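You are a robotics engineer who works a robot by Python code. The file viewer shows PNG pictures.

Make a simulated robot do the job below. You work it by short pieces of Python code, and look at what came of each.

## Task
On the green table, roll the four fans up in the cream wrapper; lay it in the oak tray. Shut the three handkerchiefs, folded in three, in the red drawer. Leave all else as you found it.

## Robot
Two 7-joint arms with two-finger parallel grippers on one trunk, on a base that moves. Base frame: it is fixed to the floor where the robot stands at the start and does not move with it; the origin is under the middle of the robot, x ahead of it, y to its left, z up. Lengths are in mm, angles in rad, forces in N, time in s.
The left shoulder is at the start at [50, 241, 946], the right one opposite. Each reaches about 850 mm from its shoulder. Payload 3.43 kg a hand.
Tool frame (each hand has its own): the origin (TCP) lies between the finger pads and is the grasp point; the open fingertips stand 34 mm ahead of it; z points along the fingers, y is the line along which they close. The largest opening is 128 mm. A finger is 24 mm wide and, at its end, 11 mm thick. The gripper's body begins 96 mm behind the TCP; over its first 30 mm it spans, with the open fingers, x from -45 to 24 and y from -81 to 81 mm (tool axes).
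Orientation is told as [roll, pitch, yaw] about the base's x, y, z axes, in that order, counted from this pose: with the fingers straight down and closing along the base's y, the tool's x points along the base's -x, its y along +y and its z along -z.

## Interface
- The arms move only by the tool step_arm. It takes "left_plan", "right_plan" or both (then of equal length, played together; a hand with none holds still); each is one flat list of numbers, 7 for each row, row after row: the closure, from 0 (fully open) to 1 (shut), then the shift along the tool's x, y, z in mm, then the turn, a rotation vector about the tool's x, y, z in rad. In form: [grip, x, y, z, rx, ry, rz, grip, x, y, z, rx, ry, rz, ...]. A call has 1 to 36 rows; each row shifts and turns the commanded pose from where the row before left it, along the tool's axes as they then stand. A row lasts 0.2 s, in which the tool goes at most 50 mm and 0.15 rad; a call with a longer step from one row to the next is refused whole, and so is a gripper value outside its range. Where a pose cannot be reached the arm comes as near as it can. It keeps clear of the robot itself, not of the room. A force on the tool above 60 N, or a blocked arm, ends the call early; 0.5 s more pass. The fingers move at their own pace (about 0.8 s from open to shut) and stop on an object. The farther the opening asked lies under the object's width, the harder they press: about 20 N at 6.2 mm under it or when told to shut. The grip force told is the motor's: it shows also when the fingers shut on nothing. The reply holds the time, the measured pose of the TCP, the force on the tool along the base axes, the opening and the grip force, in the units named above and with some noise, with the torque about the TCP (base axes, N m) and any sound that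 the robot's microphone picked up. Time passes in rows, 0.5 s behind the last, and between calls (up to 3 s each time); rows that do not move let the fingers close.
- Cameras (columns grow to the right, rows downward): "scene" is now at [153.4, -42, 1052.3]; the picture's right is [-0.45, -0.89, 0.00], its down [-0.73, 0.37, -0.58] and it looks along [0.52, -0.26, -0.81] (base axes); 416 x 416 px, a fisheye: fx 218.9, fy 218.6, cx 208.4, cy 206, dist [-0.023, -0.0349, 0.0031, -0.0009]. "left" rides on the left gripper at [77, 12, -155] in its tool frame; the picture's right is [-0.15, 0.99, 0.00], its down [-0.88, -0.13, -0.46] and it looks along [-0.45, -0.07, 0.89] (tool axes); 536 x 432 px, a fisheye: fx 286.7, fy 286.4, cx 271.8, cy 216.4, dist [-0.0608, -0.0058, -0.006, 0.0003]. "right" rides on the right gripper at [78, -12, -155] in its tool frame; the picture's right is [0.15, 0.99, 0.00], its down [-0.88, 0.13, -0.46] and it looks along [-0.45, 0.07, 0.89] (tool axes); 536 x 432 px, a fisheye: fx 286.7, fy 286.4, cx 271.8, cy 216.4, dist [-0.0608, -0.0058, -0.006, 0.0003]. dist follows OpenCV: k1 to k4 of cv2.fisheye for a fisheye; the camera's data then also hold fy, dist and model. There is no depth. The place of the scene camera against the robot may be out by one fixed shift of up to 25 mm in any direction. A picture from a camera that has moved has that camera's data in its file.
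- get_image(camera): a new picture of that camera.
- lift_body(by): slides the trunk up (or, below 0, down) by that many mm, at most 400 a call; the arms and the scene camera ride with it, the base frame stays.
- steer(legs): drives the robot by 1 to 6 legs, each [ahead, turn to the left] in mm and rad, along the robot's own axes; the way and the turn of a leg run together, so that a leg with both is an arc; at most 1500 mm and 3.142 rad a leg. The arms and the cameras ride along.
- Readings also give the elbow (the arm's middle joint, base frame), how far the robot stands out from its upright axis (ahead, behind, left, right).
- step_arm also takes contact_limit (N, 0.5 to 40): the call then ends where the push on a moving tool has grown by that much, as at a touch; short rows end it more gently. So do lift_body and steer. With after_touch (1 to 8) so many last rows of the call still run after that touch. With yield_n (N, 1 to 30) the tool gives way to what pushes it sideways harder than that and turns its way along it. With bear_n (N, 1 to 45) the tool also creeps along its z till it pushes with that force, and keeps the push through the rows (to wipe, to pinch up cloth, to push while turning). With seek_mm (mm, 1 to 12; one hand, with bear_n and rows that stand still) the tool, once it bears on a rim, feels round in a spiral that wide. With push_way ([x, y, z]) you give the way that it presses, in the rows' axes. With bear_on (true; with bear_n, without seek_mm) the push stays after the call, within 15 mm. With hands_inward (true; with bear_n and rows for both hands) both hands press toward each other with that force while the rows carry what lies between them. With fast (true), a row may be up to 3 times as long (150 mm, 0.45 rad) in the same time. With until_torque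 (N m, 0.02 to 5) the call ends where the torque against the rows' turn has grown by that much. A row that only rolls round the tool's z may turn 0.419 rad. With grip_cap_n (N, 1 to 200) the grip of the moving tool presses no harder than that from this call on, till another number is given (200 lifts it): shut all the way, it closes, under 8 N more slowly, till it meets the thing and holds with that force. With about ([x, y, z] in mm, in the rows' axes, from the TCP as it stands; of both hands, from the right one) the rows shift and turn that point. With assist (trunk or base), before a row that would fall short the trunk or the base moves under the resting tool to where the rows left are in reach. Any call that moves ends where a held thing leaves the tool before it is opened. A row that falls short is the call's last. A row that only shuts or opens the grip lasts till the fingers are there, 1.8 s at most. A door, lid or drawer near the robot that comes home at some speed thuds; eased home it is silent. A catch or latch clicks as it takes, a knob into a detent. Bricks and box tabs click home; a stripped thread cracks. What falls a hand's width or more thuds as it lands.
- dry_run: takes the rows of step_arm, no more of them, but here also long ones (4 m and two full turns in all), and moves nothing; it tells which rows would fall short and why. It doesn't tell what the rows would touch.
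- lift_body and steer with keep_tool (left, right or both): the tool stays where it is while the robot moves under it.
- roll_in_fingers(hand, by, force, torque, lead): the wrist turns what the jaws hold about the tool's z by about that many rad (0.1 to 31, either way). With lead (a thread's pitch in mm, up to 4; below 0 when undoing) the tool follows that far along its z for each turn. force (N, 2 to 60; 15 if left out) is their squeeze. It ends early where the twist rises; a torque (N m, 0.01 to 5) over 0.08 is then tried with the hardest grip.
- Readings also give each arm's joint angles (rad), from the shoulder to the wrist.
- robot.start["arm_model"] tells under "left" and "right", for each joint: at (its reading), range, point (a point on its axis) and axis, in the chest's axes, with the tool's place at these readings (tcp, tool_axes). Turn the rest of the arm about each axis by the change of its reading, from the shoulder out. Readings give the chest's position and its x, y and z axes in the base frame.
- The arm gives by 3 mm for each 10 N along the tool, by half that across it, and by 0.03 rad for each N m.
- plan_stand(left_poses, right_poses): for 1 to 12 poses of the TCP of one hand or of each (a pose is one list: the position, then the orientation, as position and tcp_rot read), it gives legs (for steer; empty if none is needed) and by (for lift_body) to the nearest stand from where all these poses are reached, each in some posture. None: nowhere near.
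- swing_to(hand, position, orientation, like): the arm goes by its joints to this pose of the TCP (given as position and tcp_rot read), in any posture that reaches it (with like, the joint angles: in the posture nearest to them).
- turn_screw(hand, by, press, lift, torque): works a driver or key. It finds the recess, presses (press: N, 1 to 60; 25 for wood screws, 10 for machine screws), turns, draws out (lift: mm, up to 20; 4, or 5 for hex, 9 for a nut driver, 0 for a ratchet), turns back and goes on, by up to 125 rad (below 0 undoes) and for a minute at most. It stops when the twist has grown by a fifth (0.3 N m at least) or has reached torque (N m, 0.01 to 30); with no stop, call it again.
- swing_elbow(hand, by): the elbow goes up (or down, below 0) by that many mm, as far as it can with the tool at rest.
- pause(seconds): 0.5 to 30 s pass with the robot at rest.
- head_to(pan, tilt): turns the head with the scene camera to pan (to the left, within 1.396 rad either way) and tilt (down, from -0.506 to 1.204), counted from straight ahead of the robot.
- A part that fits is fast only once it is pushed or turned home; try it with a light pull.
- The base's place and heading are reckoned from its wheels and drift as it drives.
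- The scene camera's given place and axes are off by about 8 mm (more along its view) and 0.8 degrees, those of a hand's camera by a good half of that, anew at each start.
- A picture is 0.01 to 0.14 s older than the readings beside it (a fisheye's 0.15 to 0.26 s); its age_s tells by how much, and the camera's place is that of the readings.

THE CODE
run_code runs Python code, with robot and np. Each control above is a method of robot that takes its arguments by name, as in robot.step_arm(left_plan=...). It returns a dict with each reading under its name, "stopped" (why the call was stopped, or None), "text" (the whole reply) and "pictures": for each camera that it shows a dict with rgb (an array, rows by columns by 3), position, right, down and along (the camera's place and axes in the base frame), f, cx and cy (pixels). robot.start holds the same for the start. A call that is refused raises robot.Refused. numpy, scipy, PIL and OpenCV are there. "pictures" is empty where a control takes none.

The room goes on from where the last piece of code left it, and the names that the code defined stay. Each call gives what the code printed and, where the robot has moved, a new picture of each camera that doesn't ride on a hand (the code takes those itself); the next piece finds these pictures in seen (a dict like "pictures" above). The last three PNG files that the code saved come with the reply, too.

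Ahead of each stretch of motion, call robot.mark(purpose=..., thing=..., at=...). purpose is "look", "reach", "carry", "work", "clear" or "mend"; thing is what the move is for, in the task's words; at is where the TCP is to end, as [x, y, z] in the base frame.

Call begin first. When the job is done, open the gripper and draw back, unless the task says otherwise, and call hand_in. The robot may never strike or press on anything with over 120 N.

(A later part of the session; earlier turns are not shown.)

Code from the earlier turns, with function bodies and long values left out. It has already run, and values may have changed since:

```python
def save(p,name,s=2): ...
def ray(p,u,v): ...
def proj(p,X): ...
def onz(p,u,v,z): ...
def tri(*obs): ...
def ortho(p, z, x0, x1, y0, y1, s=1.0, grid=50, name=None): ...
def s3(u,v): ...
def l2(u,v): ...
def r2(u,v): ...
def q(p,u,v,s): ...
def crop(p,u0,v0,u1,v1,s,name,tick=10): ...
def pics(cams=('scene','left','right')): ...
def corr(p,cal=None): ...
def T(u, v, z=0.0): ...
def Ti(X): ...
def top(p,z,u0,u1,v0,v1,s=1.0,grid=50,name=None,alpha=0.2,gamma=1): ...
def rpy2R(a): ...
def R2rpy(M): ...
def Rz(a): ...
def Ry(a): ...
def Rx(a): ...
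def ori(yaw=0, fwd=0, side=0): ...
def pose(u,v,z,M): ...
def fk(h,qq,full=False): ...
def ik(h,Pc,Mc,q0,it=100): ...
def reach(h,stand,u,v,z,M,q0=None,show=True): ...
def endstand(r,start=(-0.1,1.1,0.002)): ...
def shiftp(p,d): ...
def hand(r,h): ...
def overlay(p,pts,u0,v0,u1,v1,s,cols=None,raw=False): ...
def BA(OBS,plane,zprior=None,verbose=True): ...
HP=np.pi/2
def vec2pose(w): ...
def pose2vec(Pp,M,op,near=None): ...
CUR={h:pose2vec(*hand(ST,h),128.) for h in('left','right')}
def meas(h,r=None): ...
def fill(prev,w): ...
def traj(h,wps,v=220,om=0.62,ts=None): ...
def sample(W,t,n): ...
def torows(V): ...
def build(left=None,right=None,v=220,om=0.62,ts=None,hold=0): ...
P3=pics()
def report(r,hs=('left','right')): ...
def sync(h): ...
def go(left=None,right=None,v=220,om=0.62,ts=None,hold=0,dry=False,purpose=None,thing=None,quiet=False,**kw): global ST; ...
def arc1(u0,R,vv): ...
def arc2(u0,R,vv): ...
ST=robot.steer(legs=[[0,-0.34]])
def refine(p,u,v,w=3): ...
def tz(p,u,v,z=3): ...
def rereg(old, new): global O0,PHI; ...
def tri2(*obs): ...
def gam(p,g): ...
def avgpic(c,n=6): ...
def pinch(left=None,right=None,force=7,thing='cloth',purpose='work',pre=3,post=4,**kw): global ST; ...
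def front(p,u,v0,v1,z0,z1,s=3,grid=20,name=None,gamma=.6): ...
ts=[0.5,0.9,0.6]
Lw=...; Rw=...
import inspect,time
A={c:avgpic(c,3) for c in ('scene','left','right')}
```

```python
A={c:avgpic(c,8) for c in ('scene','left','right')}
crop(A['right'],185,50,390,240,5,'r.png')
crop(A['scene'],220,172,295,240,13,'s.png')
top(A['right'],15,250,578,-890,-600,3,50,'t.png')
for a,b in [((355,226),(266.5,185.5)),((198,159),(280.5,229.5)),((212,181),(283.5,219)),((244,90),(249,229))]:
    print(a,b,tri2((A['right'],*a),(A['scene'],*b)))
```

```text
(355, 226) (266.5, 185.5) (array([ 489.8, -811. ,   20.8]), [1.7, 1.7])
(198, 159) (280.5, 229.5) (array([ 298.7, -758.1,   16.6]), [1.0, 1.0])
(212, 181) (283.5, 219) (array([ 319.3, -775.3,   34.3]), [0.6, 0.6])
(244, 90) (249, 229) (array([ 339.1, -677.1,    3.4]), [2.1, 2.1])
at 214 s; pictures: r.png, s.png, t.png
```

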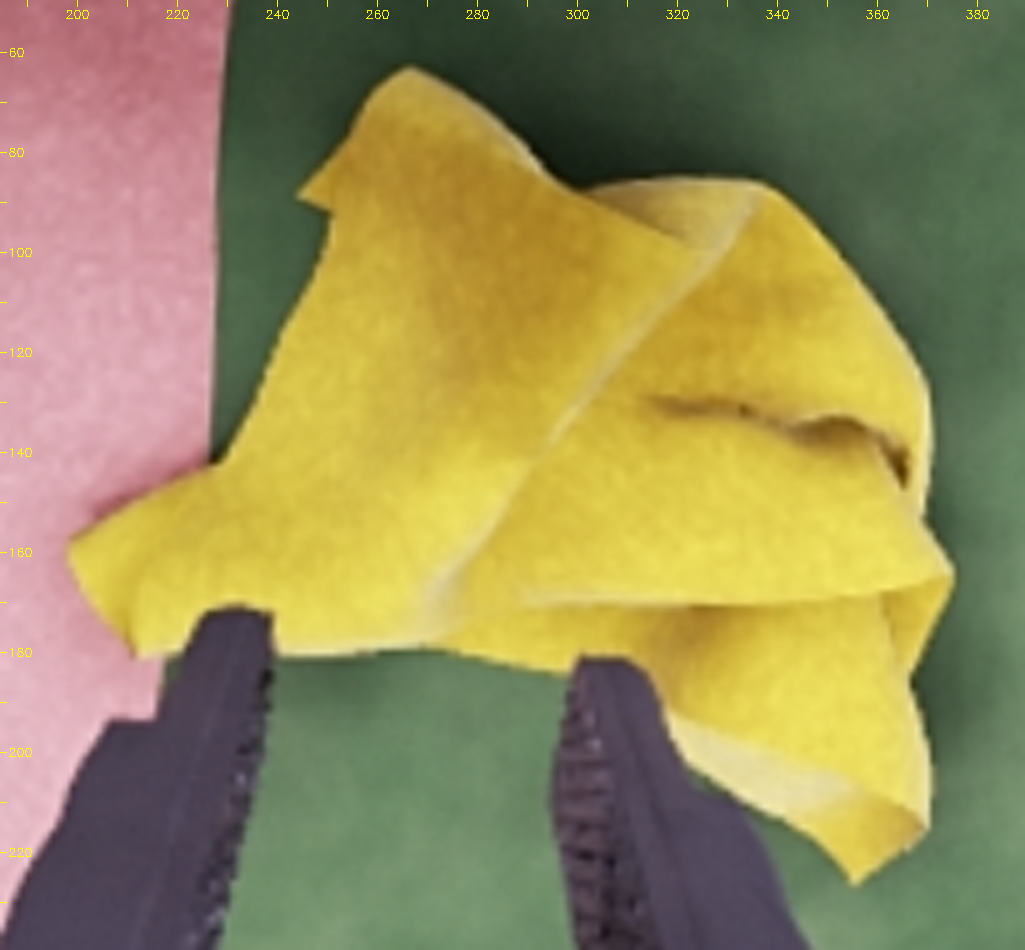

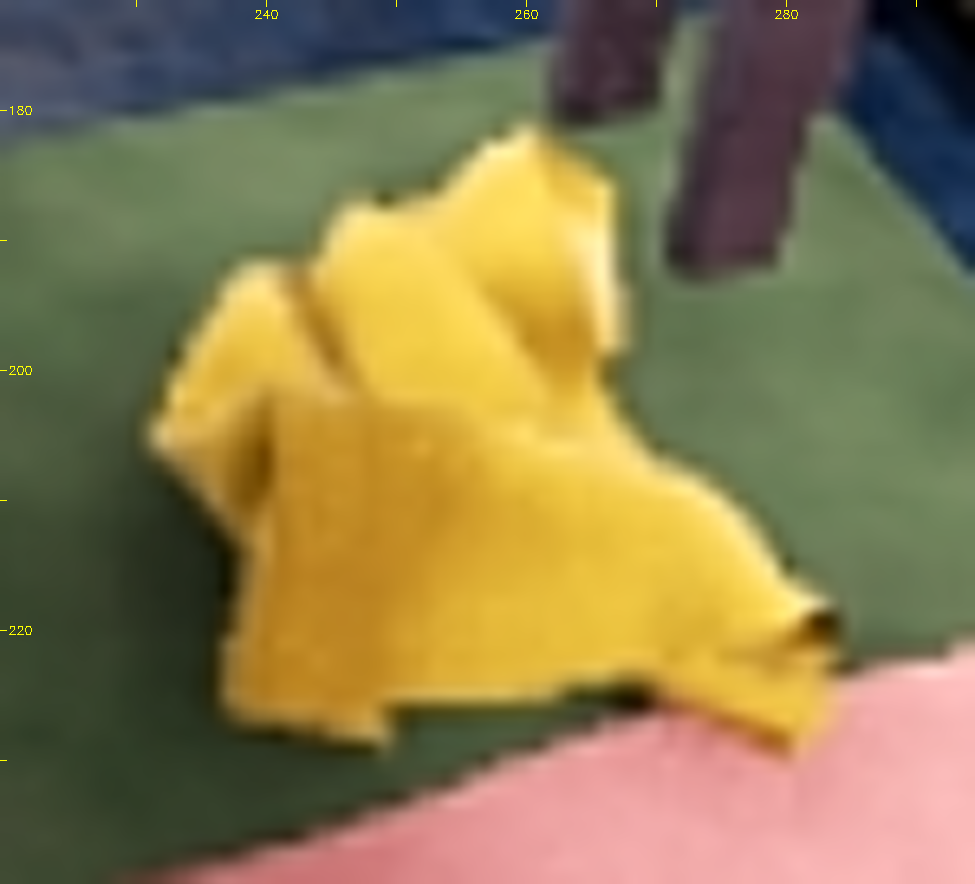

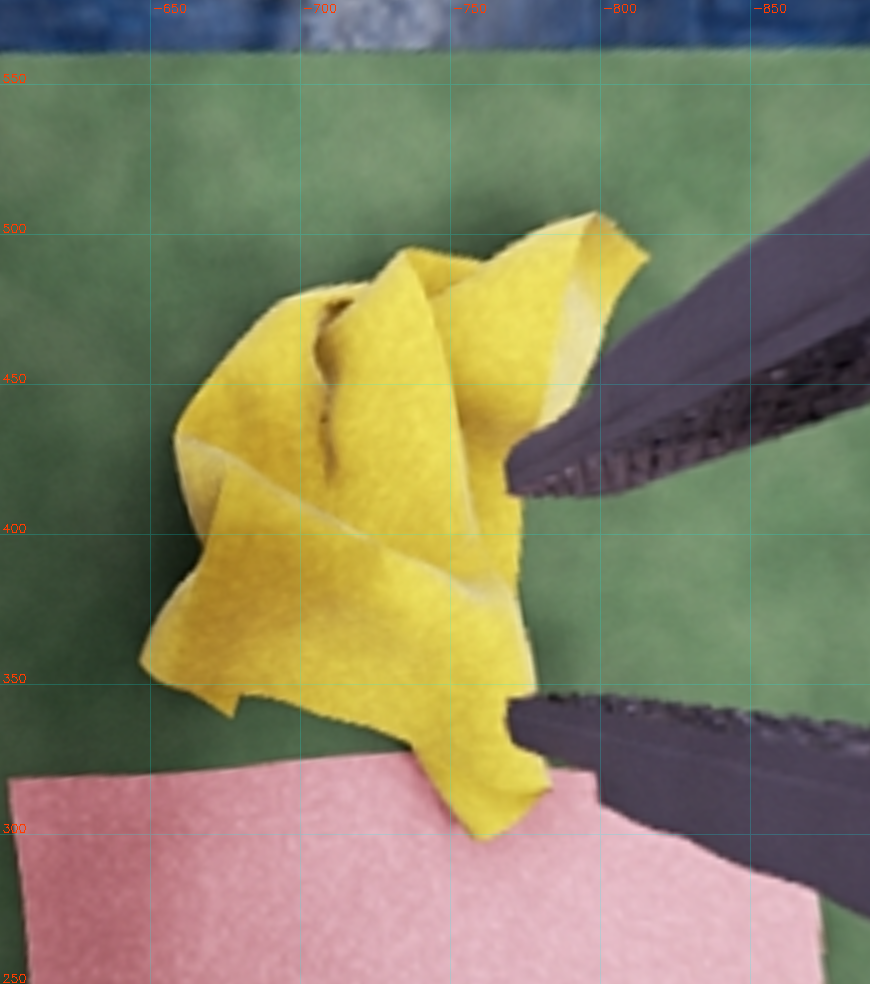

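```python
for a,b in [((370,215),(260,181.5)),((335,87),(231,205)),((324,100),(240.5,202.5)),((375,164),(246.5,187)),((266,63),(237,226))]:
    print(a,b,tri2((A['right'],*a),(A['scene'],*b)))
report(ST)
for fw in (0.3,0.4,0.5):
    print(fw,go(right=[[455,-795,80,-0.5,fw,0,46],[492,-805,16,-0.28,fw,0,46]],dry=True))
```

```text
(370, 215) (260, 181.5) (array([ 496.4, -785.6,   38.6]), [2.0, 2.0])
(335, 87) (231, 205) (array([ 431.8, -656.2,   20.3]), [3.7, 3.7])
(324, 100) (240.5, 202.5) (array([ 417. , -675.6,   40.3]), [0.6, 0.6])
(375, 164) (246.5, 187) (array([ 486.8, -729.1,   33.9]), [0.9, 0.9])
(266, 63) (237, 226) (array([ 357.5, -645.1,    7.9]), [1.2, 1.2])
t 214.2 stopped: None
  left tip [ 264.  -199.2  129.4] ang [ 4.71  -0.002  0.003] w 42.5 gf 0.0 F [0.0, -0.1, 1.1] q [ 1.92  0.76 -1.96  1.72 -1.34  1.4   2.46] err [-1.   0.8 -0.6]
  right tip [ 375.9 -743.7  120.9] ang [-1.566 -0.007  0.004] w 42.2 gf 0.0 F [-0.2, 0.1, -1.1] q [ 1.77  0.67 -1.88  1.09 -1.34  1.48 -1.18] err [0.9 1.3 0.9]
11 rows; every row is in reach
0.3 True
11 rows; every row is in reach
0.4 True
12 rows; every row is in reach
0.5 True
at 214 s; pictures: scene
```

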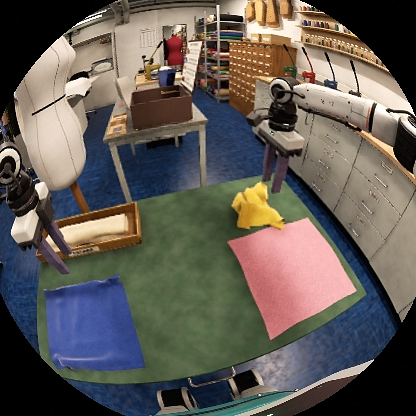

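```python
go(right=[[466,-797,75,-0.25,0.35,0,52]],purpose='reach',thing='yellow handkerchief')
B={c:avgpic(c,5) for c in ('scene','right')}
save(B['right'],'r.png',2)
crop(B['scene'],220,150,295,240,10,'s.png')
for X in [(490,-811,21),(496,-786,39)]:
    print(proj(B['right'],T(*X)))
```

```text
t 217.2 stopped: None
  right tip [ 467.1 -796.    75.2] ang [-0.243  0.345 -0.001] w 51.0 gf 0.2 F [-0.6, 0.6, 0.8] q [ 1.63  0.74 -1.84  1.03 -1.52  1.06 -2.58] err [1.1 1.  0.2]
[255.68323564 173.30582789]
[284.56655045 188.59381265]
at 217 s; pictures: scene, r.png, s.png
```

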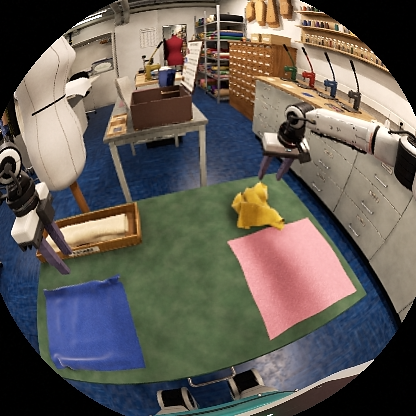

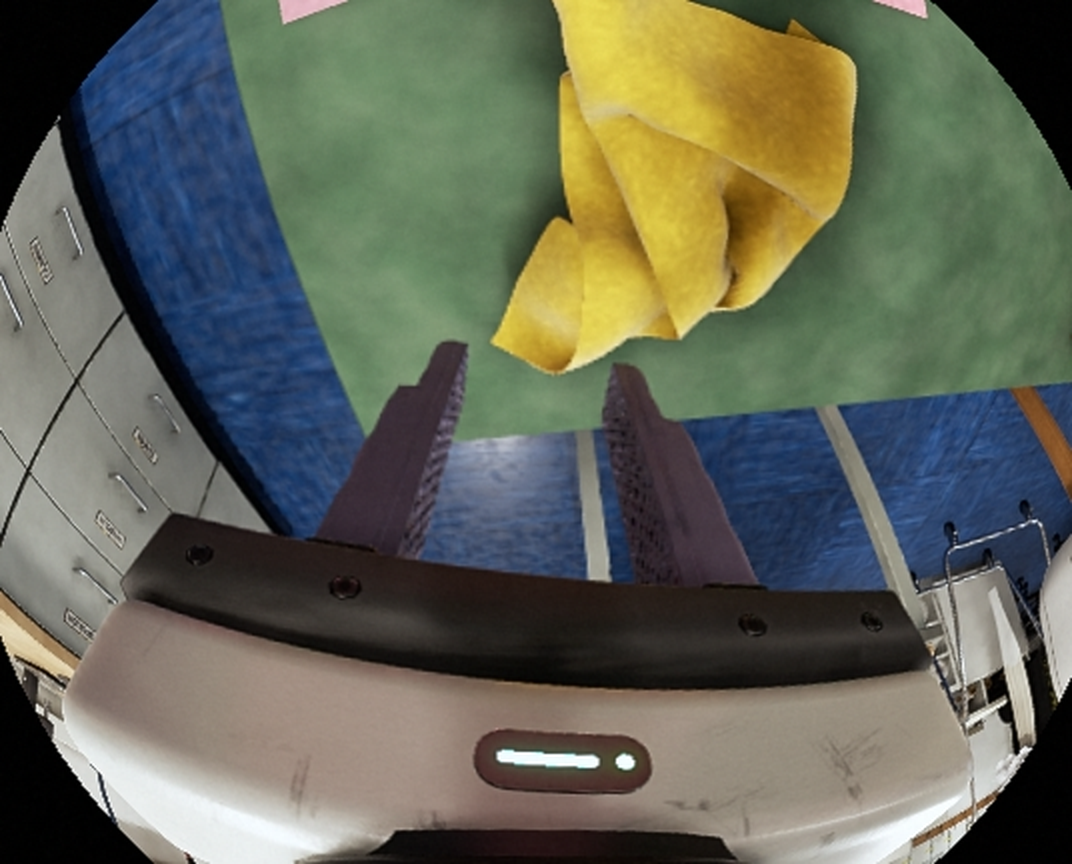

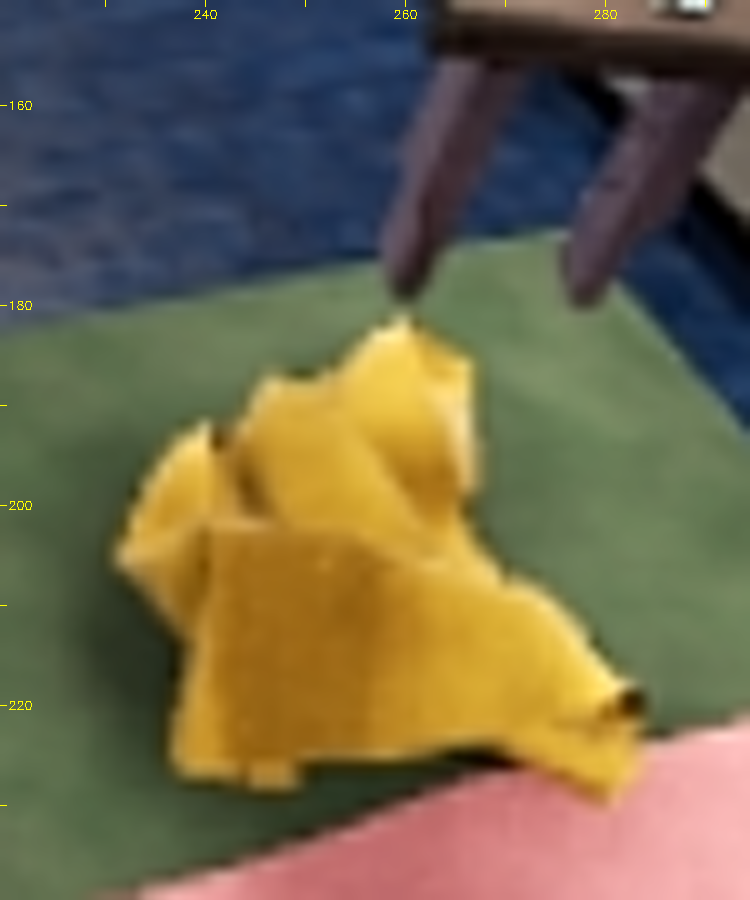

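```python
crop(B['right'],230,90,330,200,9,'r.png')
print(tri2((A['right'],355,226),(B['right'],245.5,171.5),(A['scene'],266.5,185.5)))
print(tri2((A['right'],355,226),(B['right'],245.5,171.5)))
print(tri2((A['right'],370,215),(B['right'],278,187)))
print(tri2((B['scene'],266.5,198.5),(B['right'],279,108)))
```

```text
(array([ 494.7, -816.4,   13.8]), [2.2, 2.2, 3.3])
(array([ 493.8, -817.8,   13.2]), [1.4, 1.4])
(array([ 497.1, -788.8,   37.2]), [0.6, 0.6])
(array([ 432.4, -781. ,   15. ]), [1.7, 1.7])
at 217 s; pictures: r.png
```

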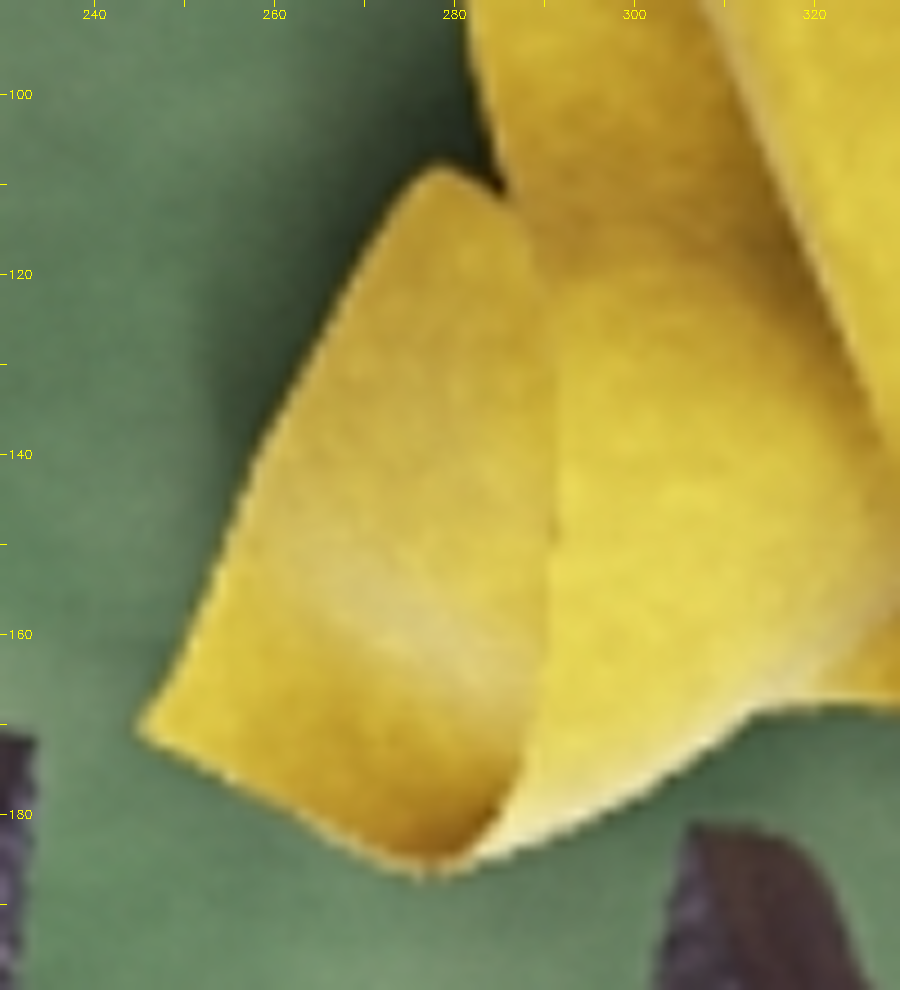

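```python
go(right=[[489,-797,19,-0.25,0.35,0,52]],v=130,purpose='reach',thing='yellow handkerchief',quiet=True)
go(right=[[None,None,None,None,None,None,0]],ts=[0.2],hold=3,purpose='work',thing='yellow handkerchief')
for wp in ([[470,-780,200,-0.2,0.4,0,0],[330,-600,440,0,0.7,0.1,0]],[[470,-780,200,-0.2,0.4,0,0],[280,-560,430,0,0.6,0.2,0]],[[470,-780,200,-0.2,0.4,0,0],[280,-560,430,0,0.9,0.3,0]]):
    go(right=wp,dry=True)
```

```text
t 220.4 stopped: None
  right tip [ 489.7 -795.7   19.1] ang [-0.247  0.346 -0.001] w 0.0 gf 15.6 F [-0.7, 1.5, 1.6] q [ 1.49  0.61 -1.81  0.78 -1.48  0.98 -2.7 ] err [0.7 1.3 0.1]
13 rows; every row is in reach
15 rows; every row is in reach
15 rows; every row is in reach
at 220 s; pictures: scene
```

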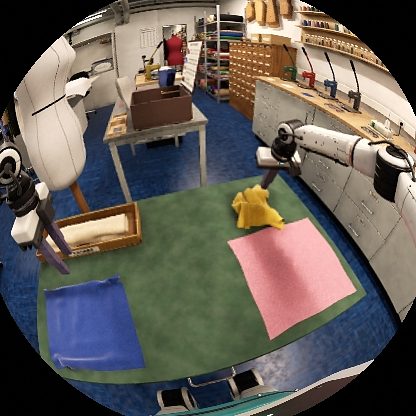

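```python
B={c:avgpic(c,5) for c in ('scene','right')}
crop(B['right'],190,60,380,260,5,'r.png')
crop(B['scene'],220,150,295,240,10,'s.png')
print(ST['text'])
```

```text
time: 220.4
left_position: [721.3, 30.6, 940.3]
left_tcp_rot: [-0.002, 0.002, -1.724]
left_ft_force: [-1.1, 1.1, 1.6]
left_mean force: [-1.08, 1.1, 1.63]
left_torque: [-0.03, -0.08, 0.02]
left_gripper_width: 42.5
left_finger_force: 0.1
left_joint angles: [1.941, 0.752, -1.981, 1.723, -1.325, 1.389, 2.45]
left_elbow: [554.0, 274.0, 1226.0]
right_position: [843.4, -591.3, 828.2]
right_tcp_rot: [0.087, -0.335, -0.412]
right_ft_force: [-0.7, 1.5, 1.6]
right_mean force: [-0.67, 1.5, 1.65]
right_torque: [-0.15, -0.06, 0.1]
right_gripper_width: 0.0
right_finger_force: 15.6
right_joint angles: [1.489, 0.606, -1.812, 0.775, -1.478, 0.983, -2.702]
right_elbow: [473.0, -564.0, 1121.0]
right joints allow a turn about the tool's z of: [5.76, -0.175]
trunk travel left (down, up): [-319.0, 82.0]
robot x, y, heading: [220.7, -122.4, -0.142]
stands out: [710.0, 280.0, 510.0, 460.0]
chest position: [218.4, -121.6, 1147.4]
chest axes: [[0.9898, -0.1427, 0.0], [0.1427, 0.9898, 0.0], [0.0, 0.0, 1.0]]
head pan, tilt: [-0.302, 0.752]
at 220 s; pictures: r.png, s.png
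```

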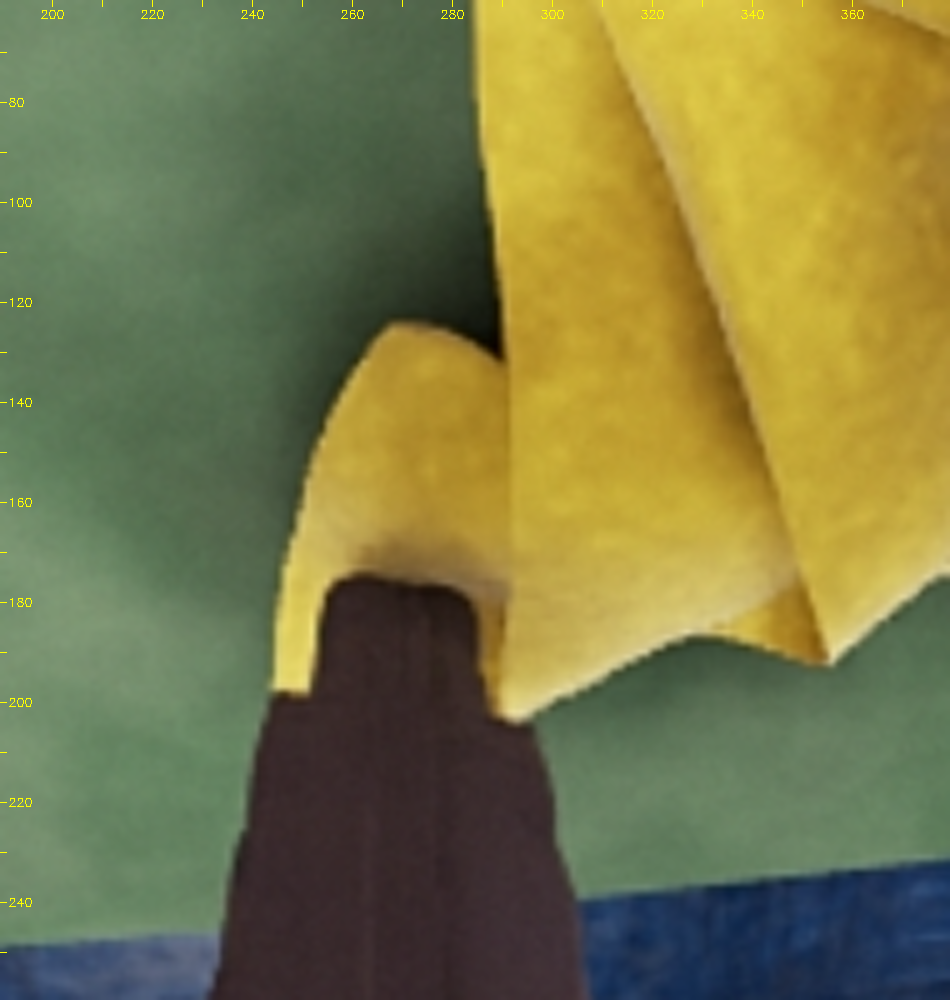

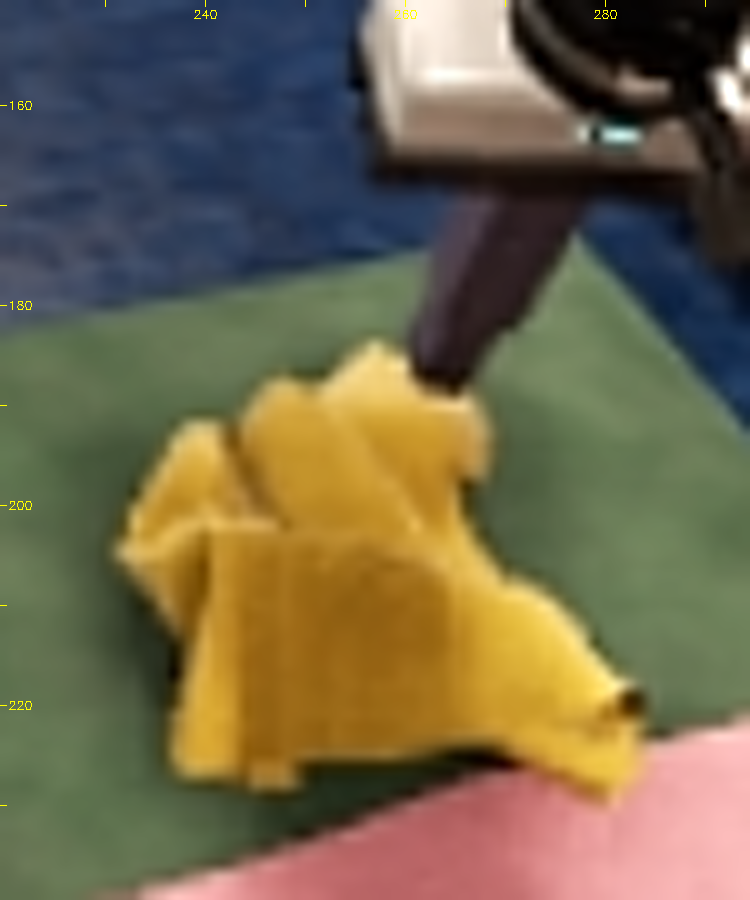

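```python
print(CUR['right'])
go(right=[[484,-795,34,-0.25,0.3,0,54]],ts=[0.6],purpose='mend',thing='yellow handkerchief')
B={c:avgpic(c,5) for c in ('scene','right')}
crop(B['right'],190,60,380,260,5,'r.png')
crop(B['scene'],220,150,295,240,10,'s.png')
top(B['right'],12,380,560,-870,-700,5,20,'t.png')
```

```text
[ 489.   -797.     19.     -0.25    0.35    0.     -0.  ]
t 221.5 stopped: None
  right tip [ 485.1 -793.4   34.4] ang [-0.248  0.3    0.001] w 53.7 gf 0.1 F [1.3, 0.8, -0.5] q [ 1.52  0.58 -1.8   0.74 -1.45  1.07 -2.73] err [1.1 1.6 0.4]
at 222 s; pictures: scene, r.png, s.png, t.png
```

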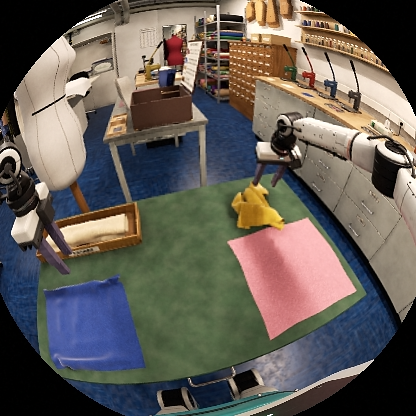

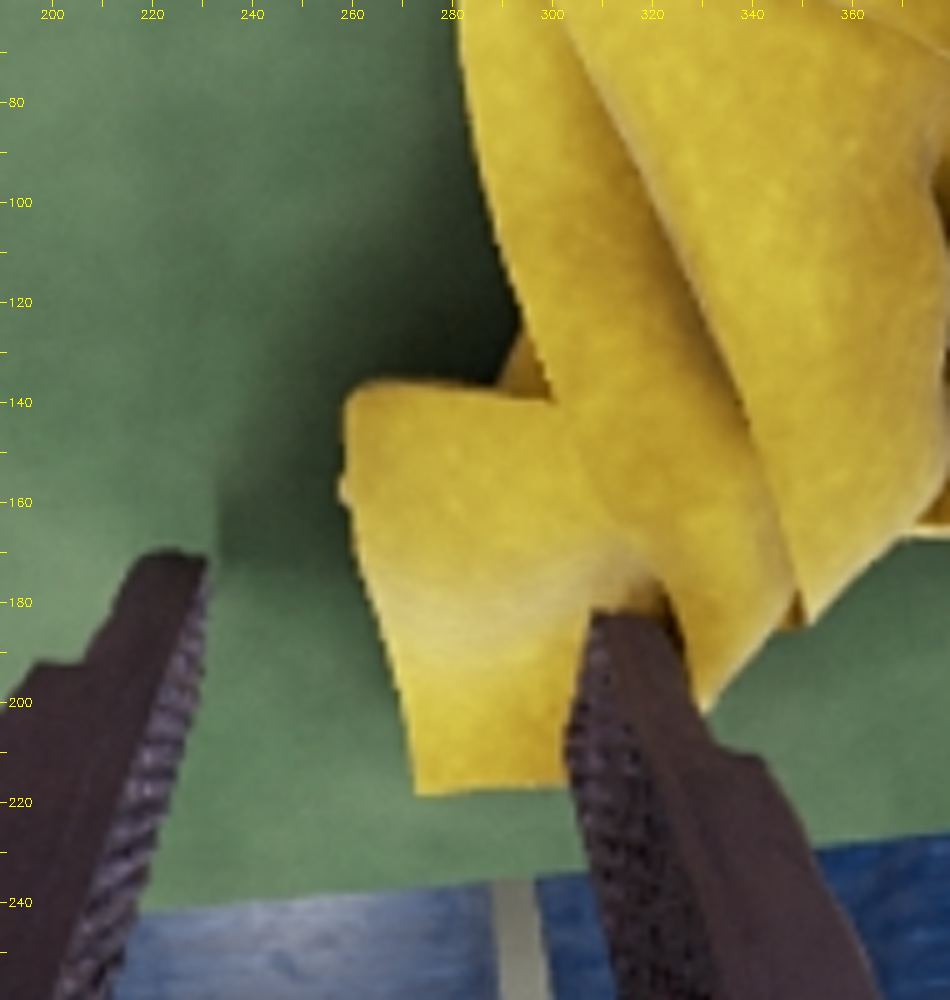

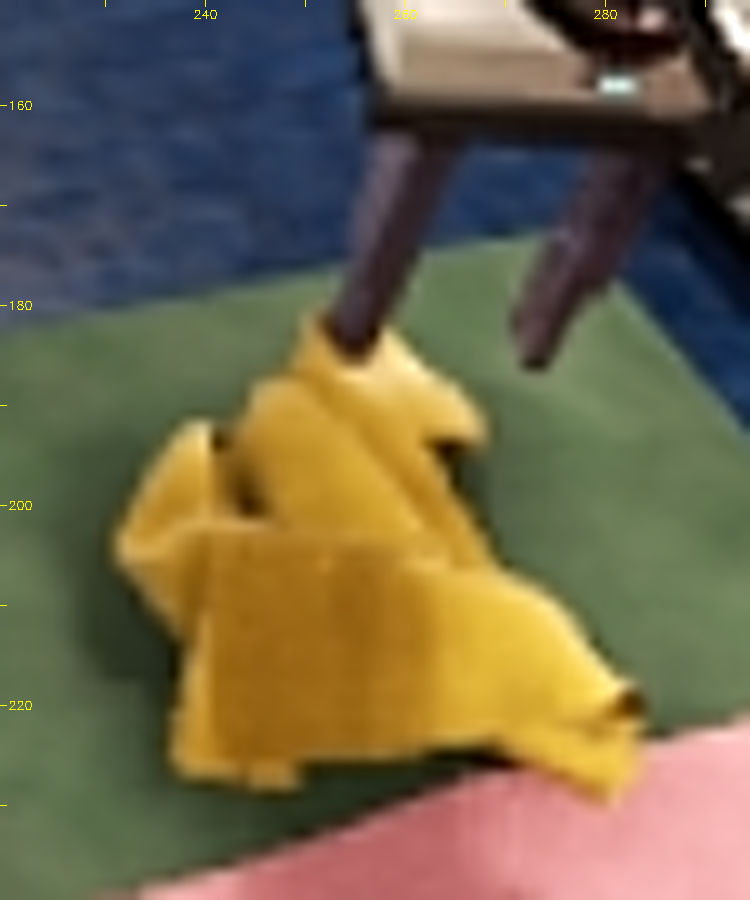

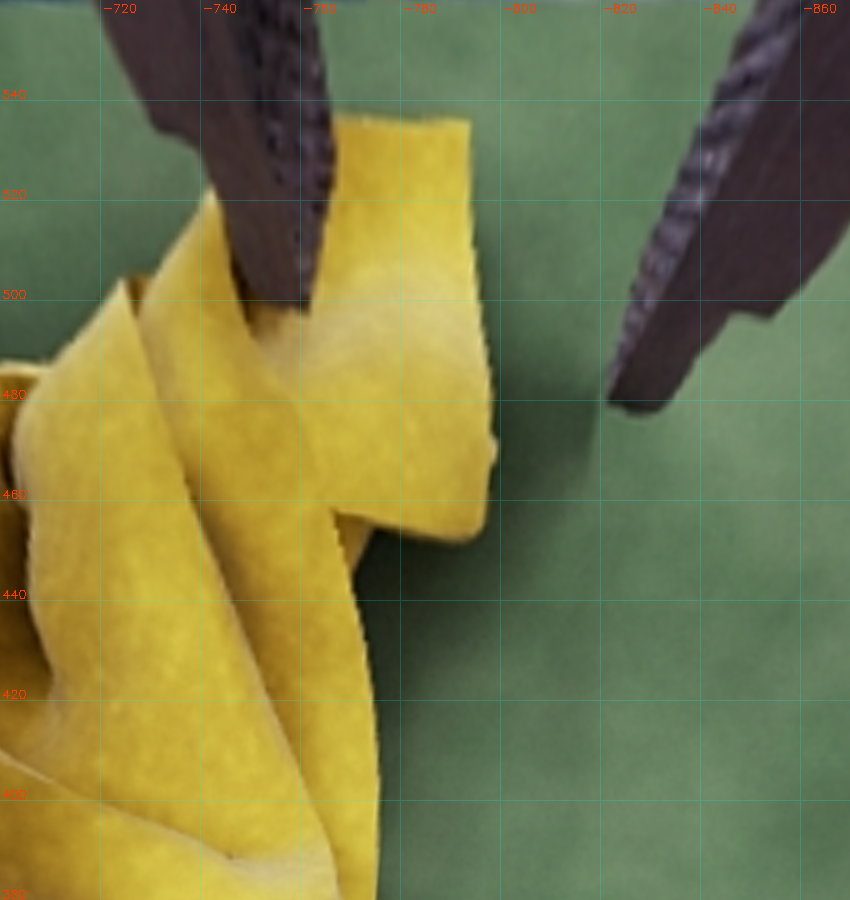

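```python
print(go(right=[[490,-786,48,-0.2,0.33,0,50],[501,-768,46,-0.12,0.36,0,48],[510,-768,9,-0.12,0.36,0,48]],dry=True))
go(right=[[490,-786,48,-0.2,0.33,0,50],[501,-768,46,-0.12,0.36,0,48]],v=100,purpose='mend',thing='yellow handkerchief')
C={c:avgpic(c,5) for c in ('scene','right')}
crop(C['right'],190,60,380,260,5,'r.png')
crop(C['scene'],220,150,295,240,10,'s.png')
top(C['right'],8,380,560,-870,-700,5,20,'t.png')
```

```text
3 rows; every row is in reach
True
t 222.6 stopped: None
  right tip [ 502.1 -765.8   45.8] ang [-0.118  0.354  0.001] w 49.0 gf 0.1 F [0.8, -0.7, 0.1] q [ 1.53  0.55 -1.8   0.77 -1.5   1.03 -2.78] err [ 1.1  2.2 -0.2]
at 223 s; pictures: scene, r.png, s.png, t.png
```

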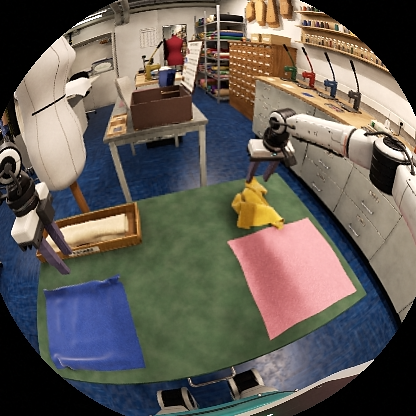

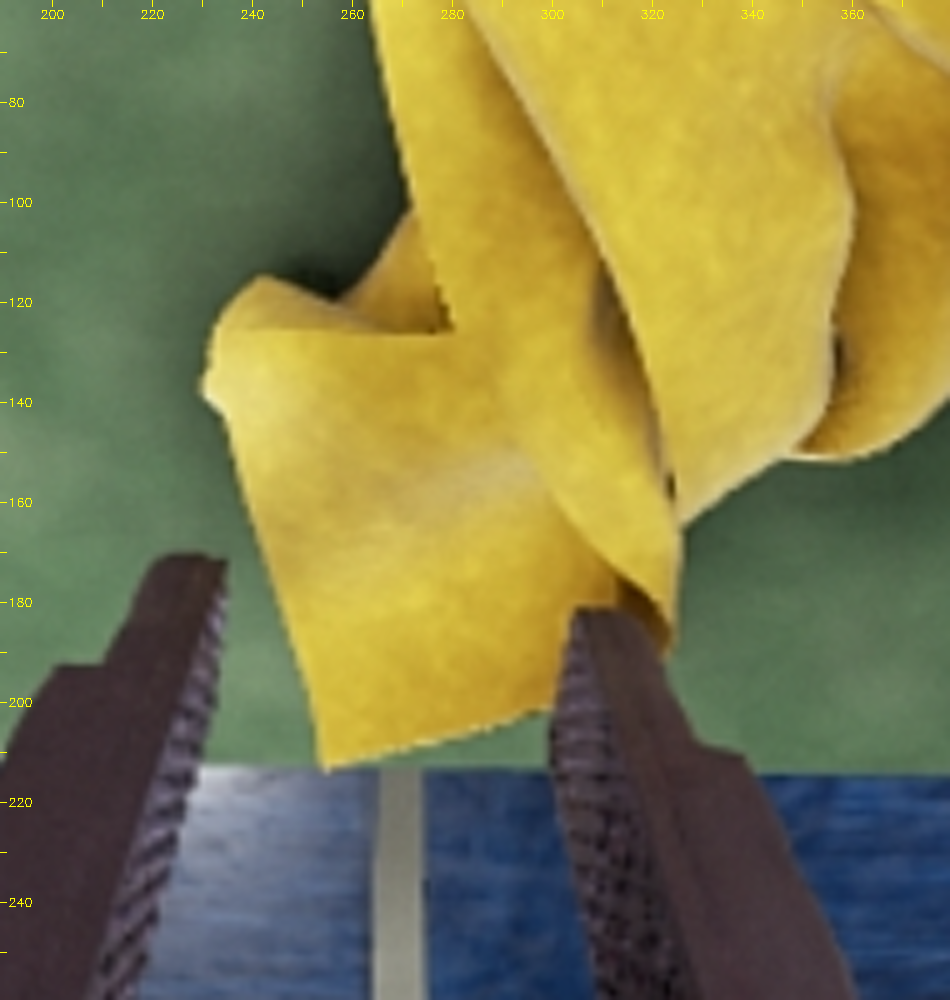

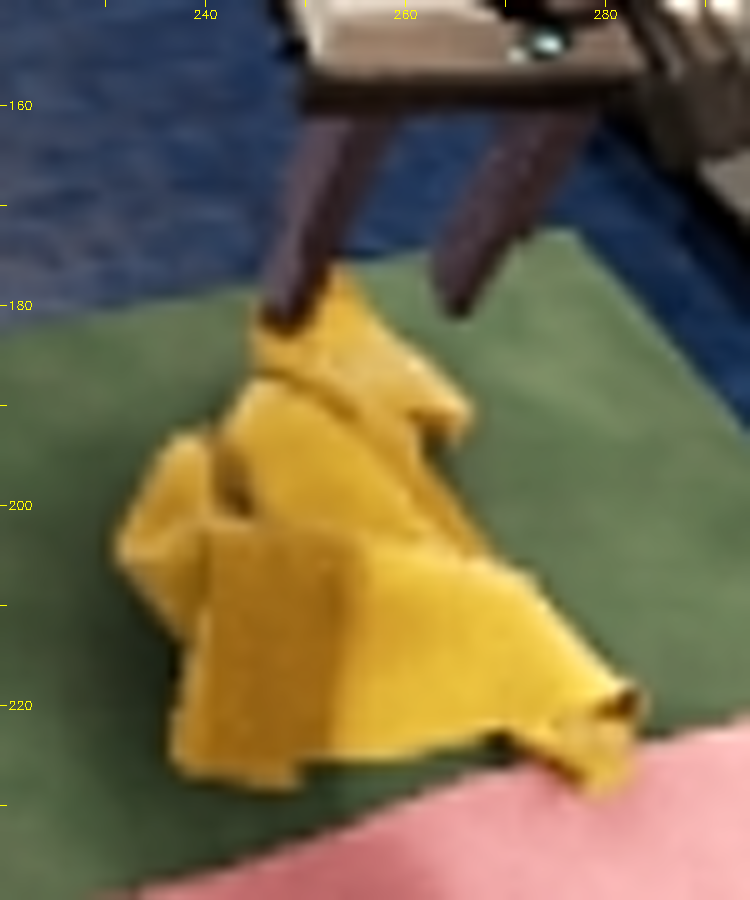

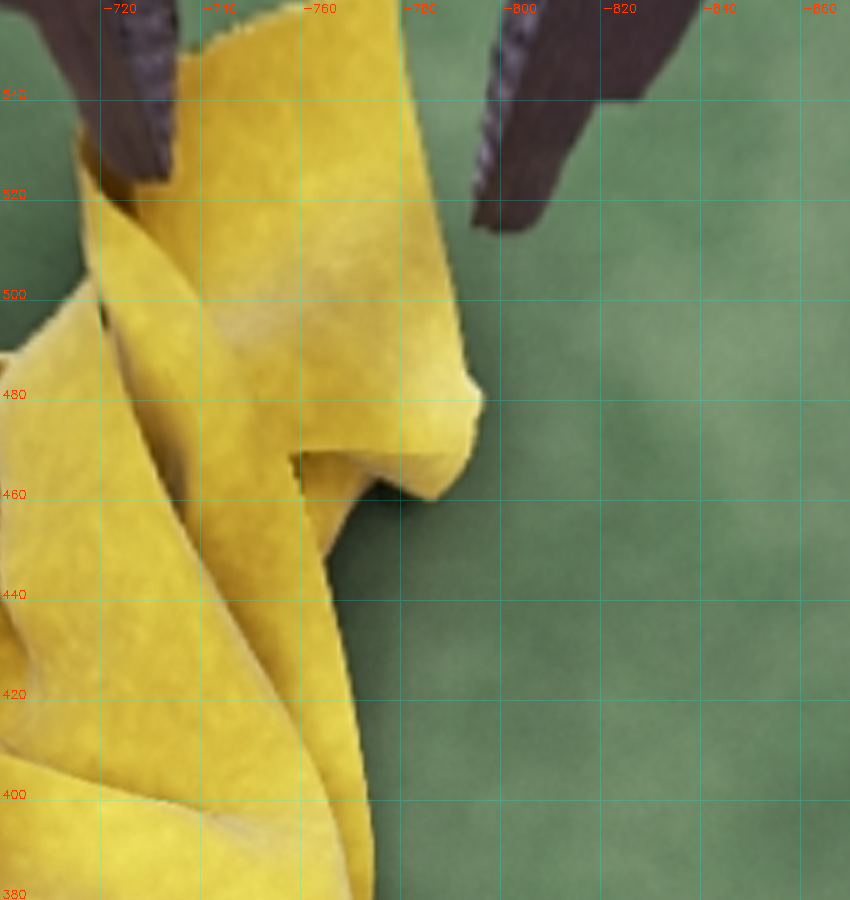

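```python
for a,b in [((254.5,214),(253.5,175.5)),((232,132),(267,190.5)),((280,126),(260.5,191)),((325,185),(245,185)),((242,115),(265,194))]:
    print(a,b,tri2((C['right'],*a),(C['scene'],*b)))
for z in (10,20,30,40,50): print(z,tz(C['right'],254.5,214,z),tz(C['scene'],253.5,175.5,z))
```

```text
(254.5, 214) (253.5, 175.5) (array([ 533.7, -776.2,   39.8]), [0.3, 0.3])
(232, 132) (267, 190.5) (array([ 462.1, -793. ,   26.2]), [2.4, 2.4])
(280, 126) (260.5, 191) (array([ 449.4, -760. ,   41. ]), [1.3, 1.3])
(325, 185) (245, 185) (array([ 496. , -724.8,   40.2]), [2.7, 2.7])
(242, 115) (265, 194) (array([ 456. , -785.7,   15.6]), [0.3, 0.3])
10 [ 565.57452743 -778.15713736   10.        ] [ 570.98660334 -798.08860296   10.        ]
20 [ 554.75750372 -777.51621302   20.        ] [ 558.61370603 -790.78334617   20.        ]
30 [ 543.94048001 -776.87528868   30.        ] [ 546.24080872 -783.47808939   30.        ]
40 [ 533.12345631 -776.23436435   40.        ] [ 533.8679114 -776.1728326   40.       ]
50 [ 522.3064326  -775.59344001   50.        ] [ 521.49501409 -768.86757582   50.        ]
at 223 s; pictures: none, as the robot has not moved
```

```python
go(right=[[507,-754,44,-0.12,0.33,0,45],[508,-753,8.6,-0.12,0.33,0,45]],v=90,purpose='mend',thing='yellow handkerchief')
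pinch(right=1,force=7,thing='yellow handkerchief')
C={c:avgpic(c,5) for c in ('scene','right')}
crop(C['right'],190,60,380,260,5,'r.png')
crop(C['scene'],220,150,295,240,10,'s.png')
```

```text
t 223.6 stopped: None
  right tip [ 509.2 -751.3    9.6] ang [-0.119  0.325 -0.   ] w 44.9 gf 0.0 F [0.7, 0.6, 3.2] q [ 1.45  0.42 -1.78  0.56 -1.46  1.02 -2.86] err [1.2 1.7 1. ]
t 226.7 stopped: None
  right tip [ 510.7 -752.4    8.2] ang [-0.122  0.327 -0.001] w 2.0 gf 20.0 F [0.5, -1.1, 6.4] q [ 1.44  0.41 -1.78  0.54 -1.46  1.02 -2.87] err [ 2.7  0.6 -0.4]
at 227 s; pictures: scene, r.png, s.png
```

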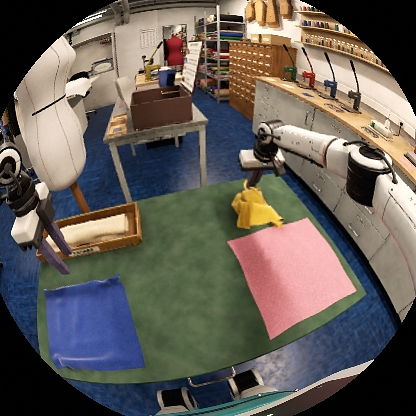

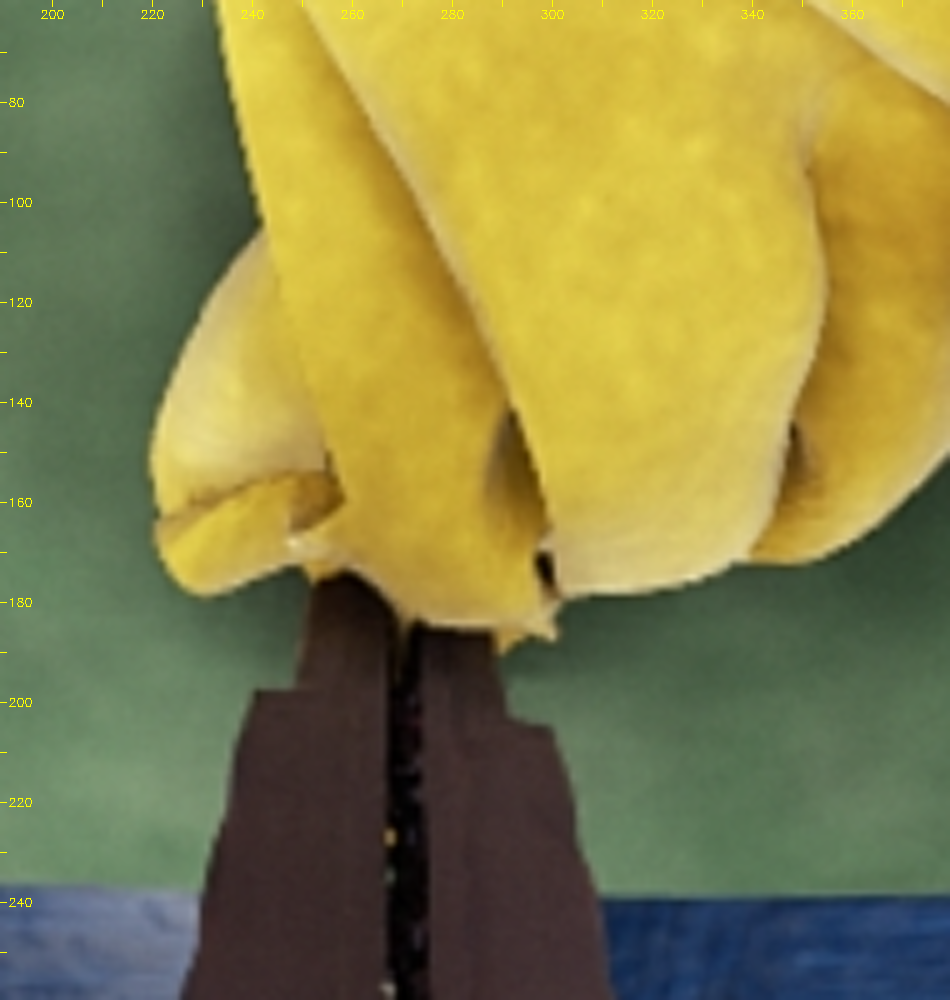

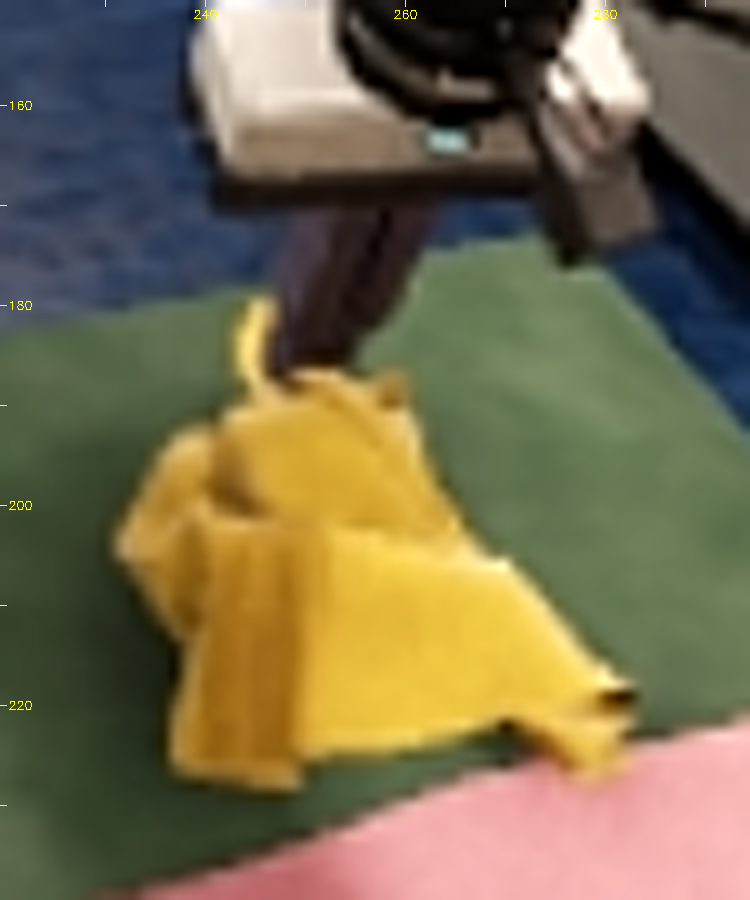

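```python
wp=[[490,-735,130,-0.2,0.45,0,0],[430,-650,330,-0.3,0.7,0.15,0],[290,-530,430,-0.3,0.8,0.3,0]]
if go(right=wp,dry=True):
    go(right=wp,v=240,hold=3,purpose='carry',thing='yellow handkerchief')
    C={c:avgpic(c,5) for c in ('scene','right','left')}
    save(C['right'],'r.png',2)
    save(C['scene'],'s.png',2.5)
```

```text
14 rows; every row is in reach
t 230.2 stopped: None
  right tip [ 288.5 -529.7  426.8] ang [-0.294  0.8    0.302] w 2.0 gf 20.2 F [1.3, 2.0, 1.9] q [ 2.27  0.84 -1.53  2.03 -1.54  1.29 -1.67] err [-1.5  0.3 -3.2]
Traceback (most recent call last):
  File "code86", line 7, in <module>
    save(C['scene'],'s.png',2.5)
    ~~~~^^^^^^^^^^^^^^^^^^^^^^^^
  File "code1", line 8, in save
    im=Image.fromarray(p['rgb']); im=im.resize((im.width*s,im.height*s),Image.LANCZOS); im.save(name)
                                     ~~~~~~~~~^^^^^^^^^^^^^^^^^^^^^^^^^^^^^^^^^^^^^^^^
TypeError: 'float' object cannot be interpreted as an integer
at 233 s; pictures: scene, r.png
```

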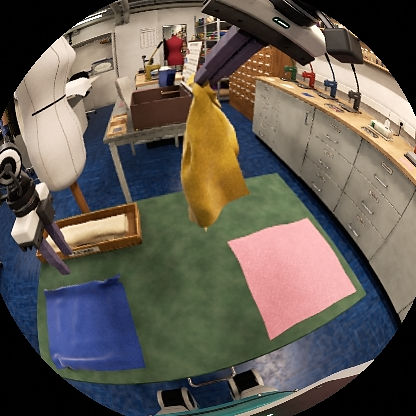

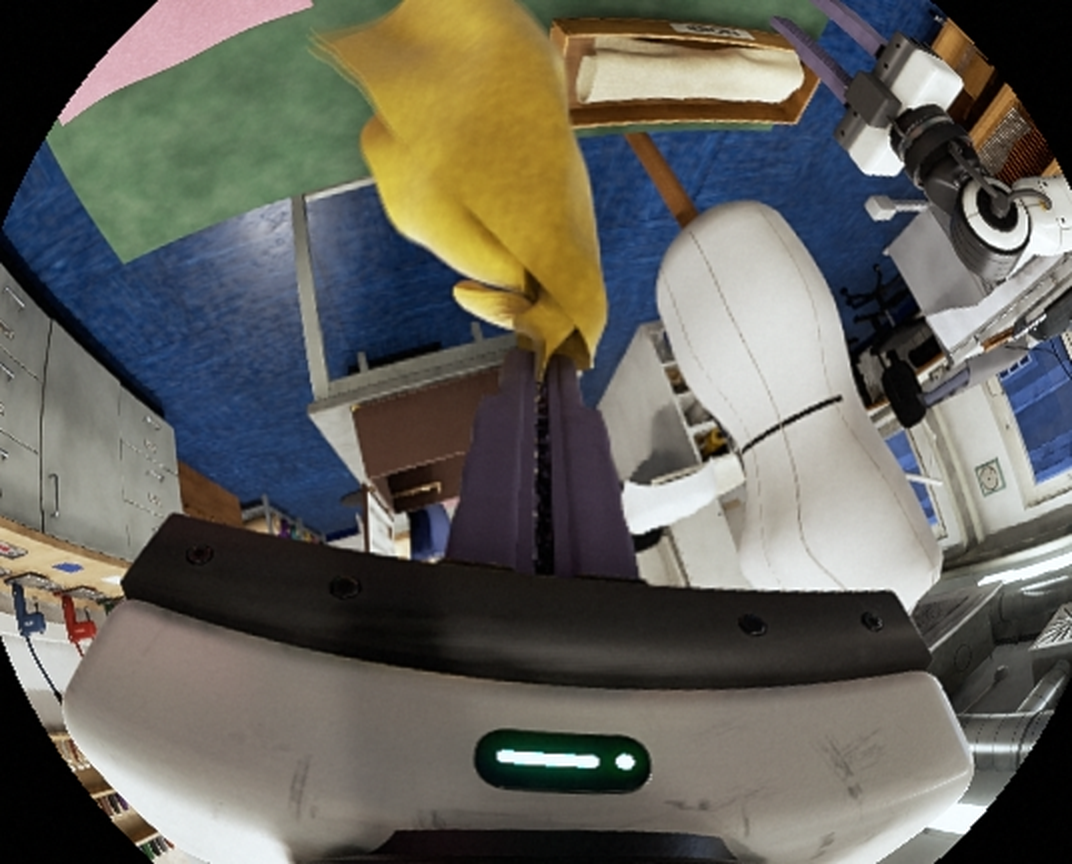

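```python
C={c:avgpic(c,6) for c in ('scene','right','left')}
crop(C['scene'],160,60,270,240,6,'s.png')
crop(gam(C['right'],0.8),130,0,330,200,5,'r.png')
save(C['left'],'l.png',2)
```

```text
at 233 s; pictures: s.png, r.png, l.png
```

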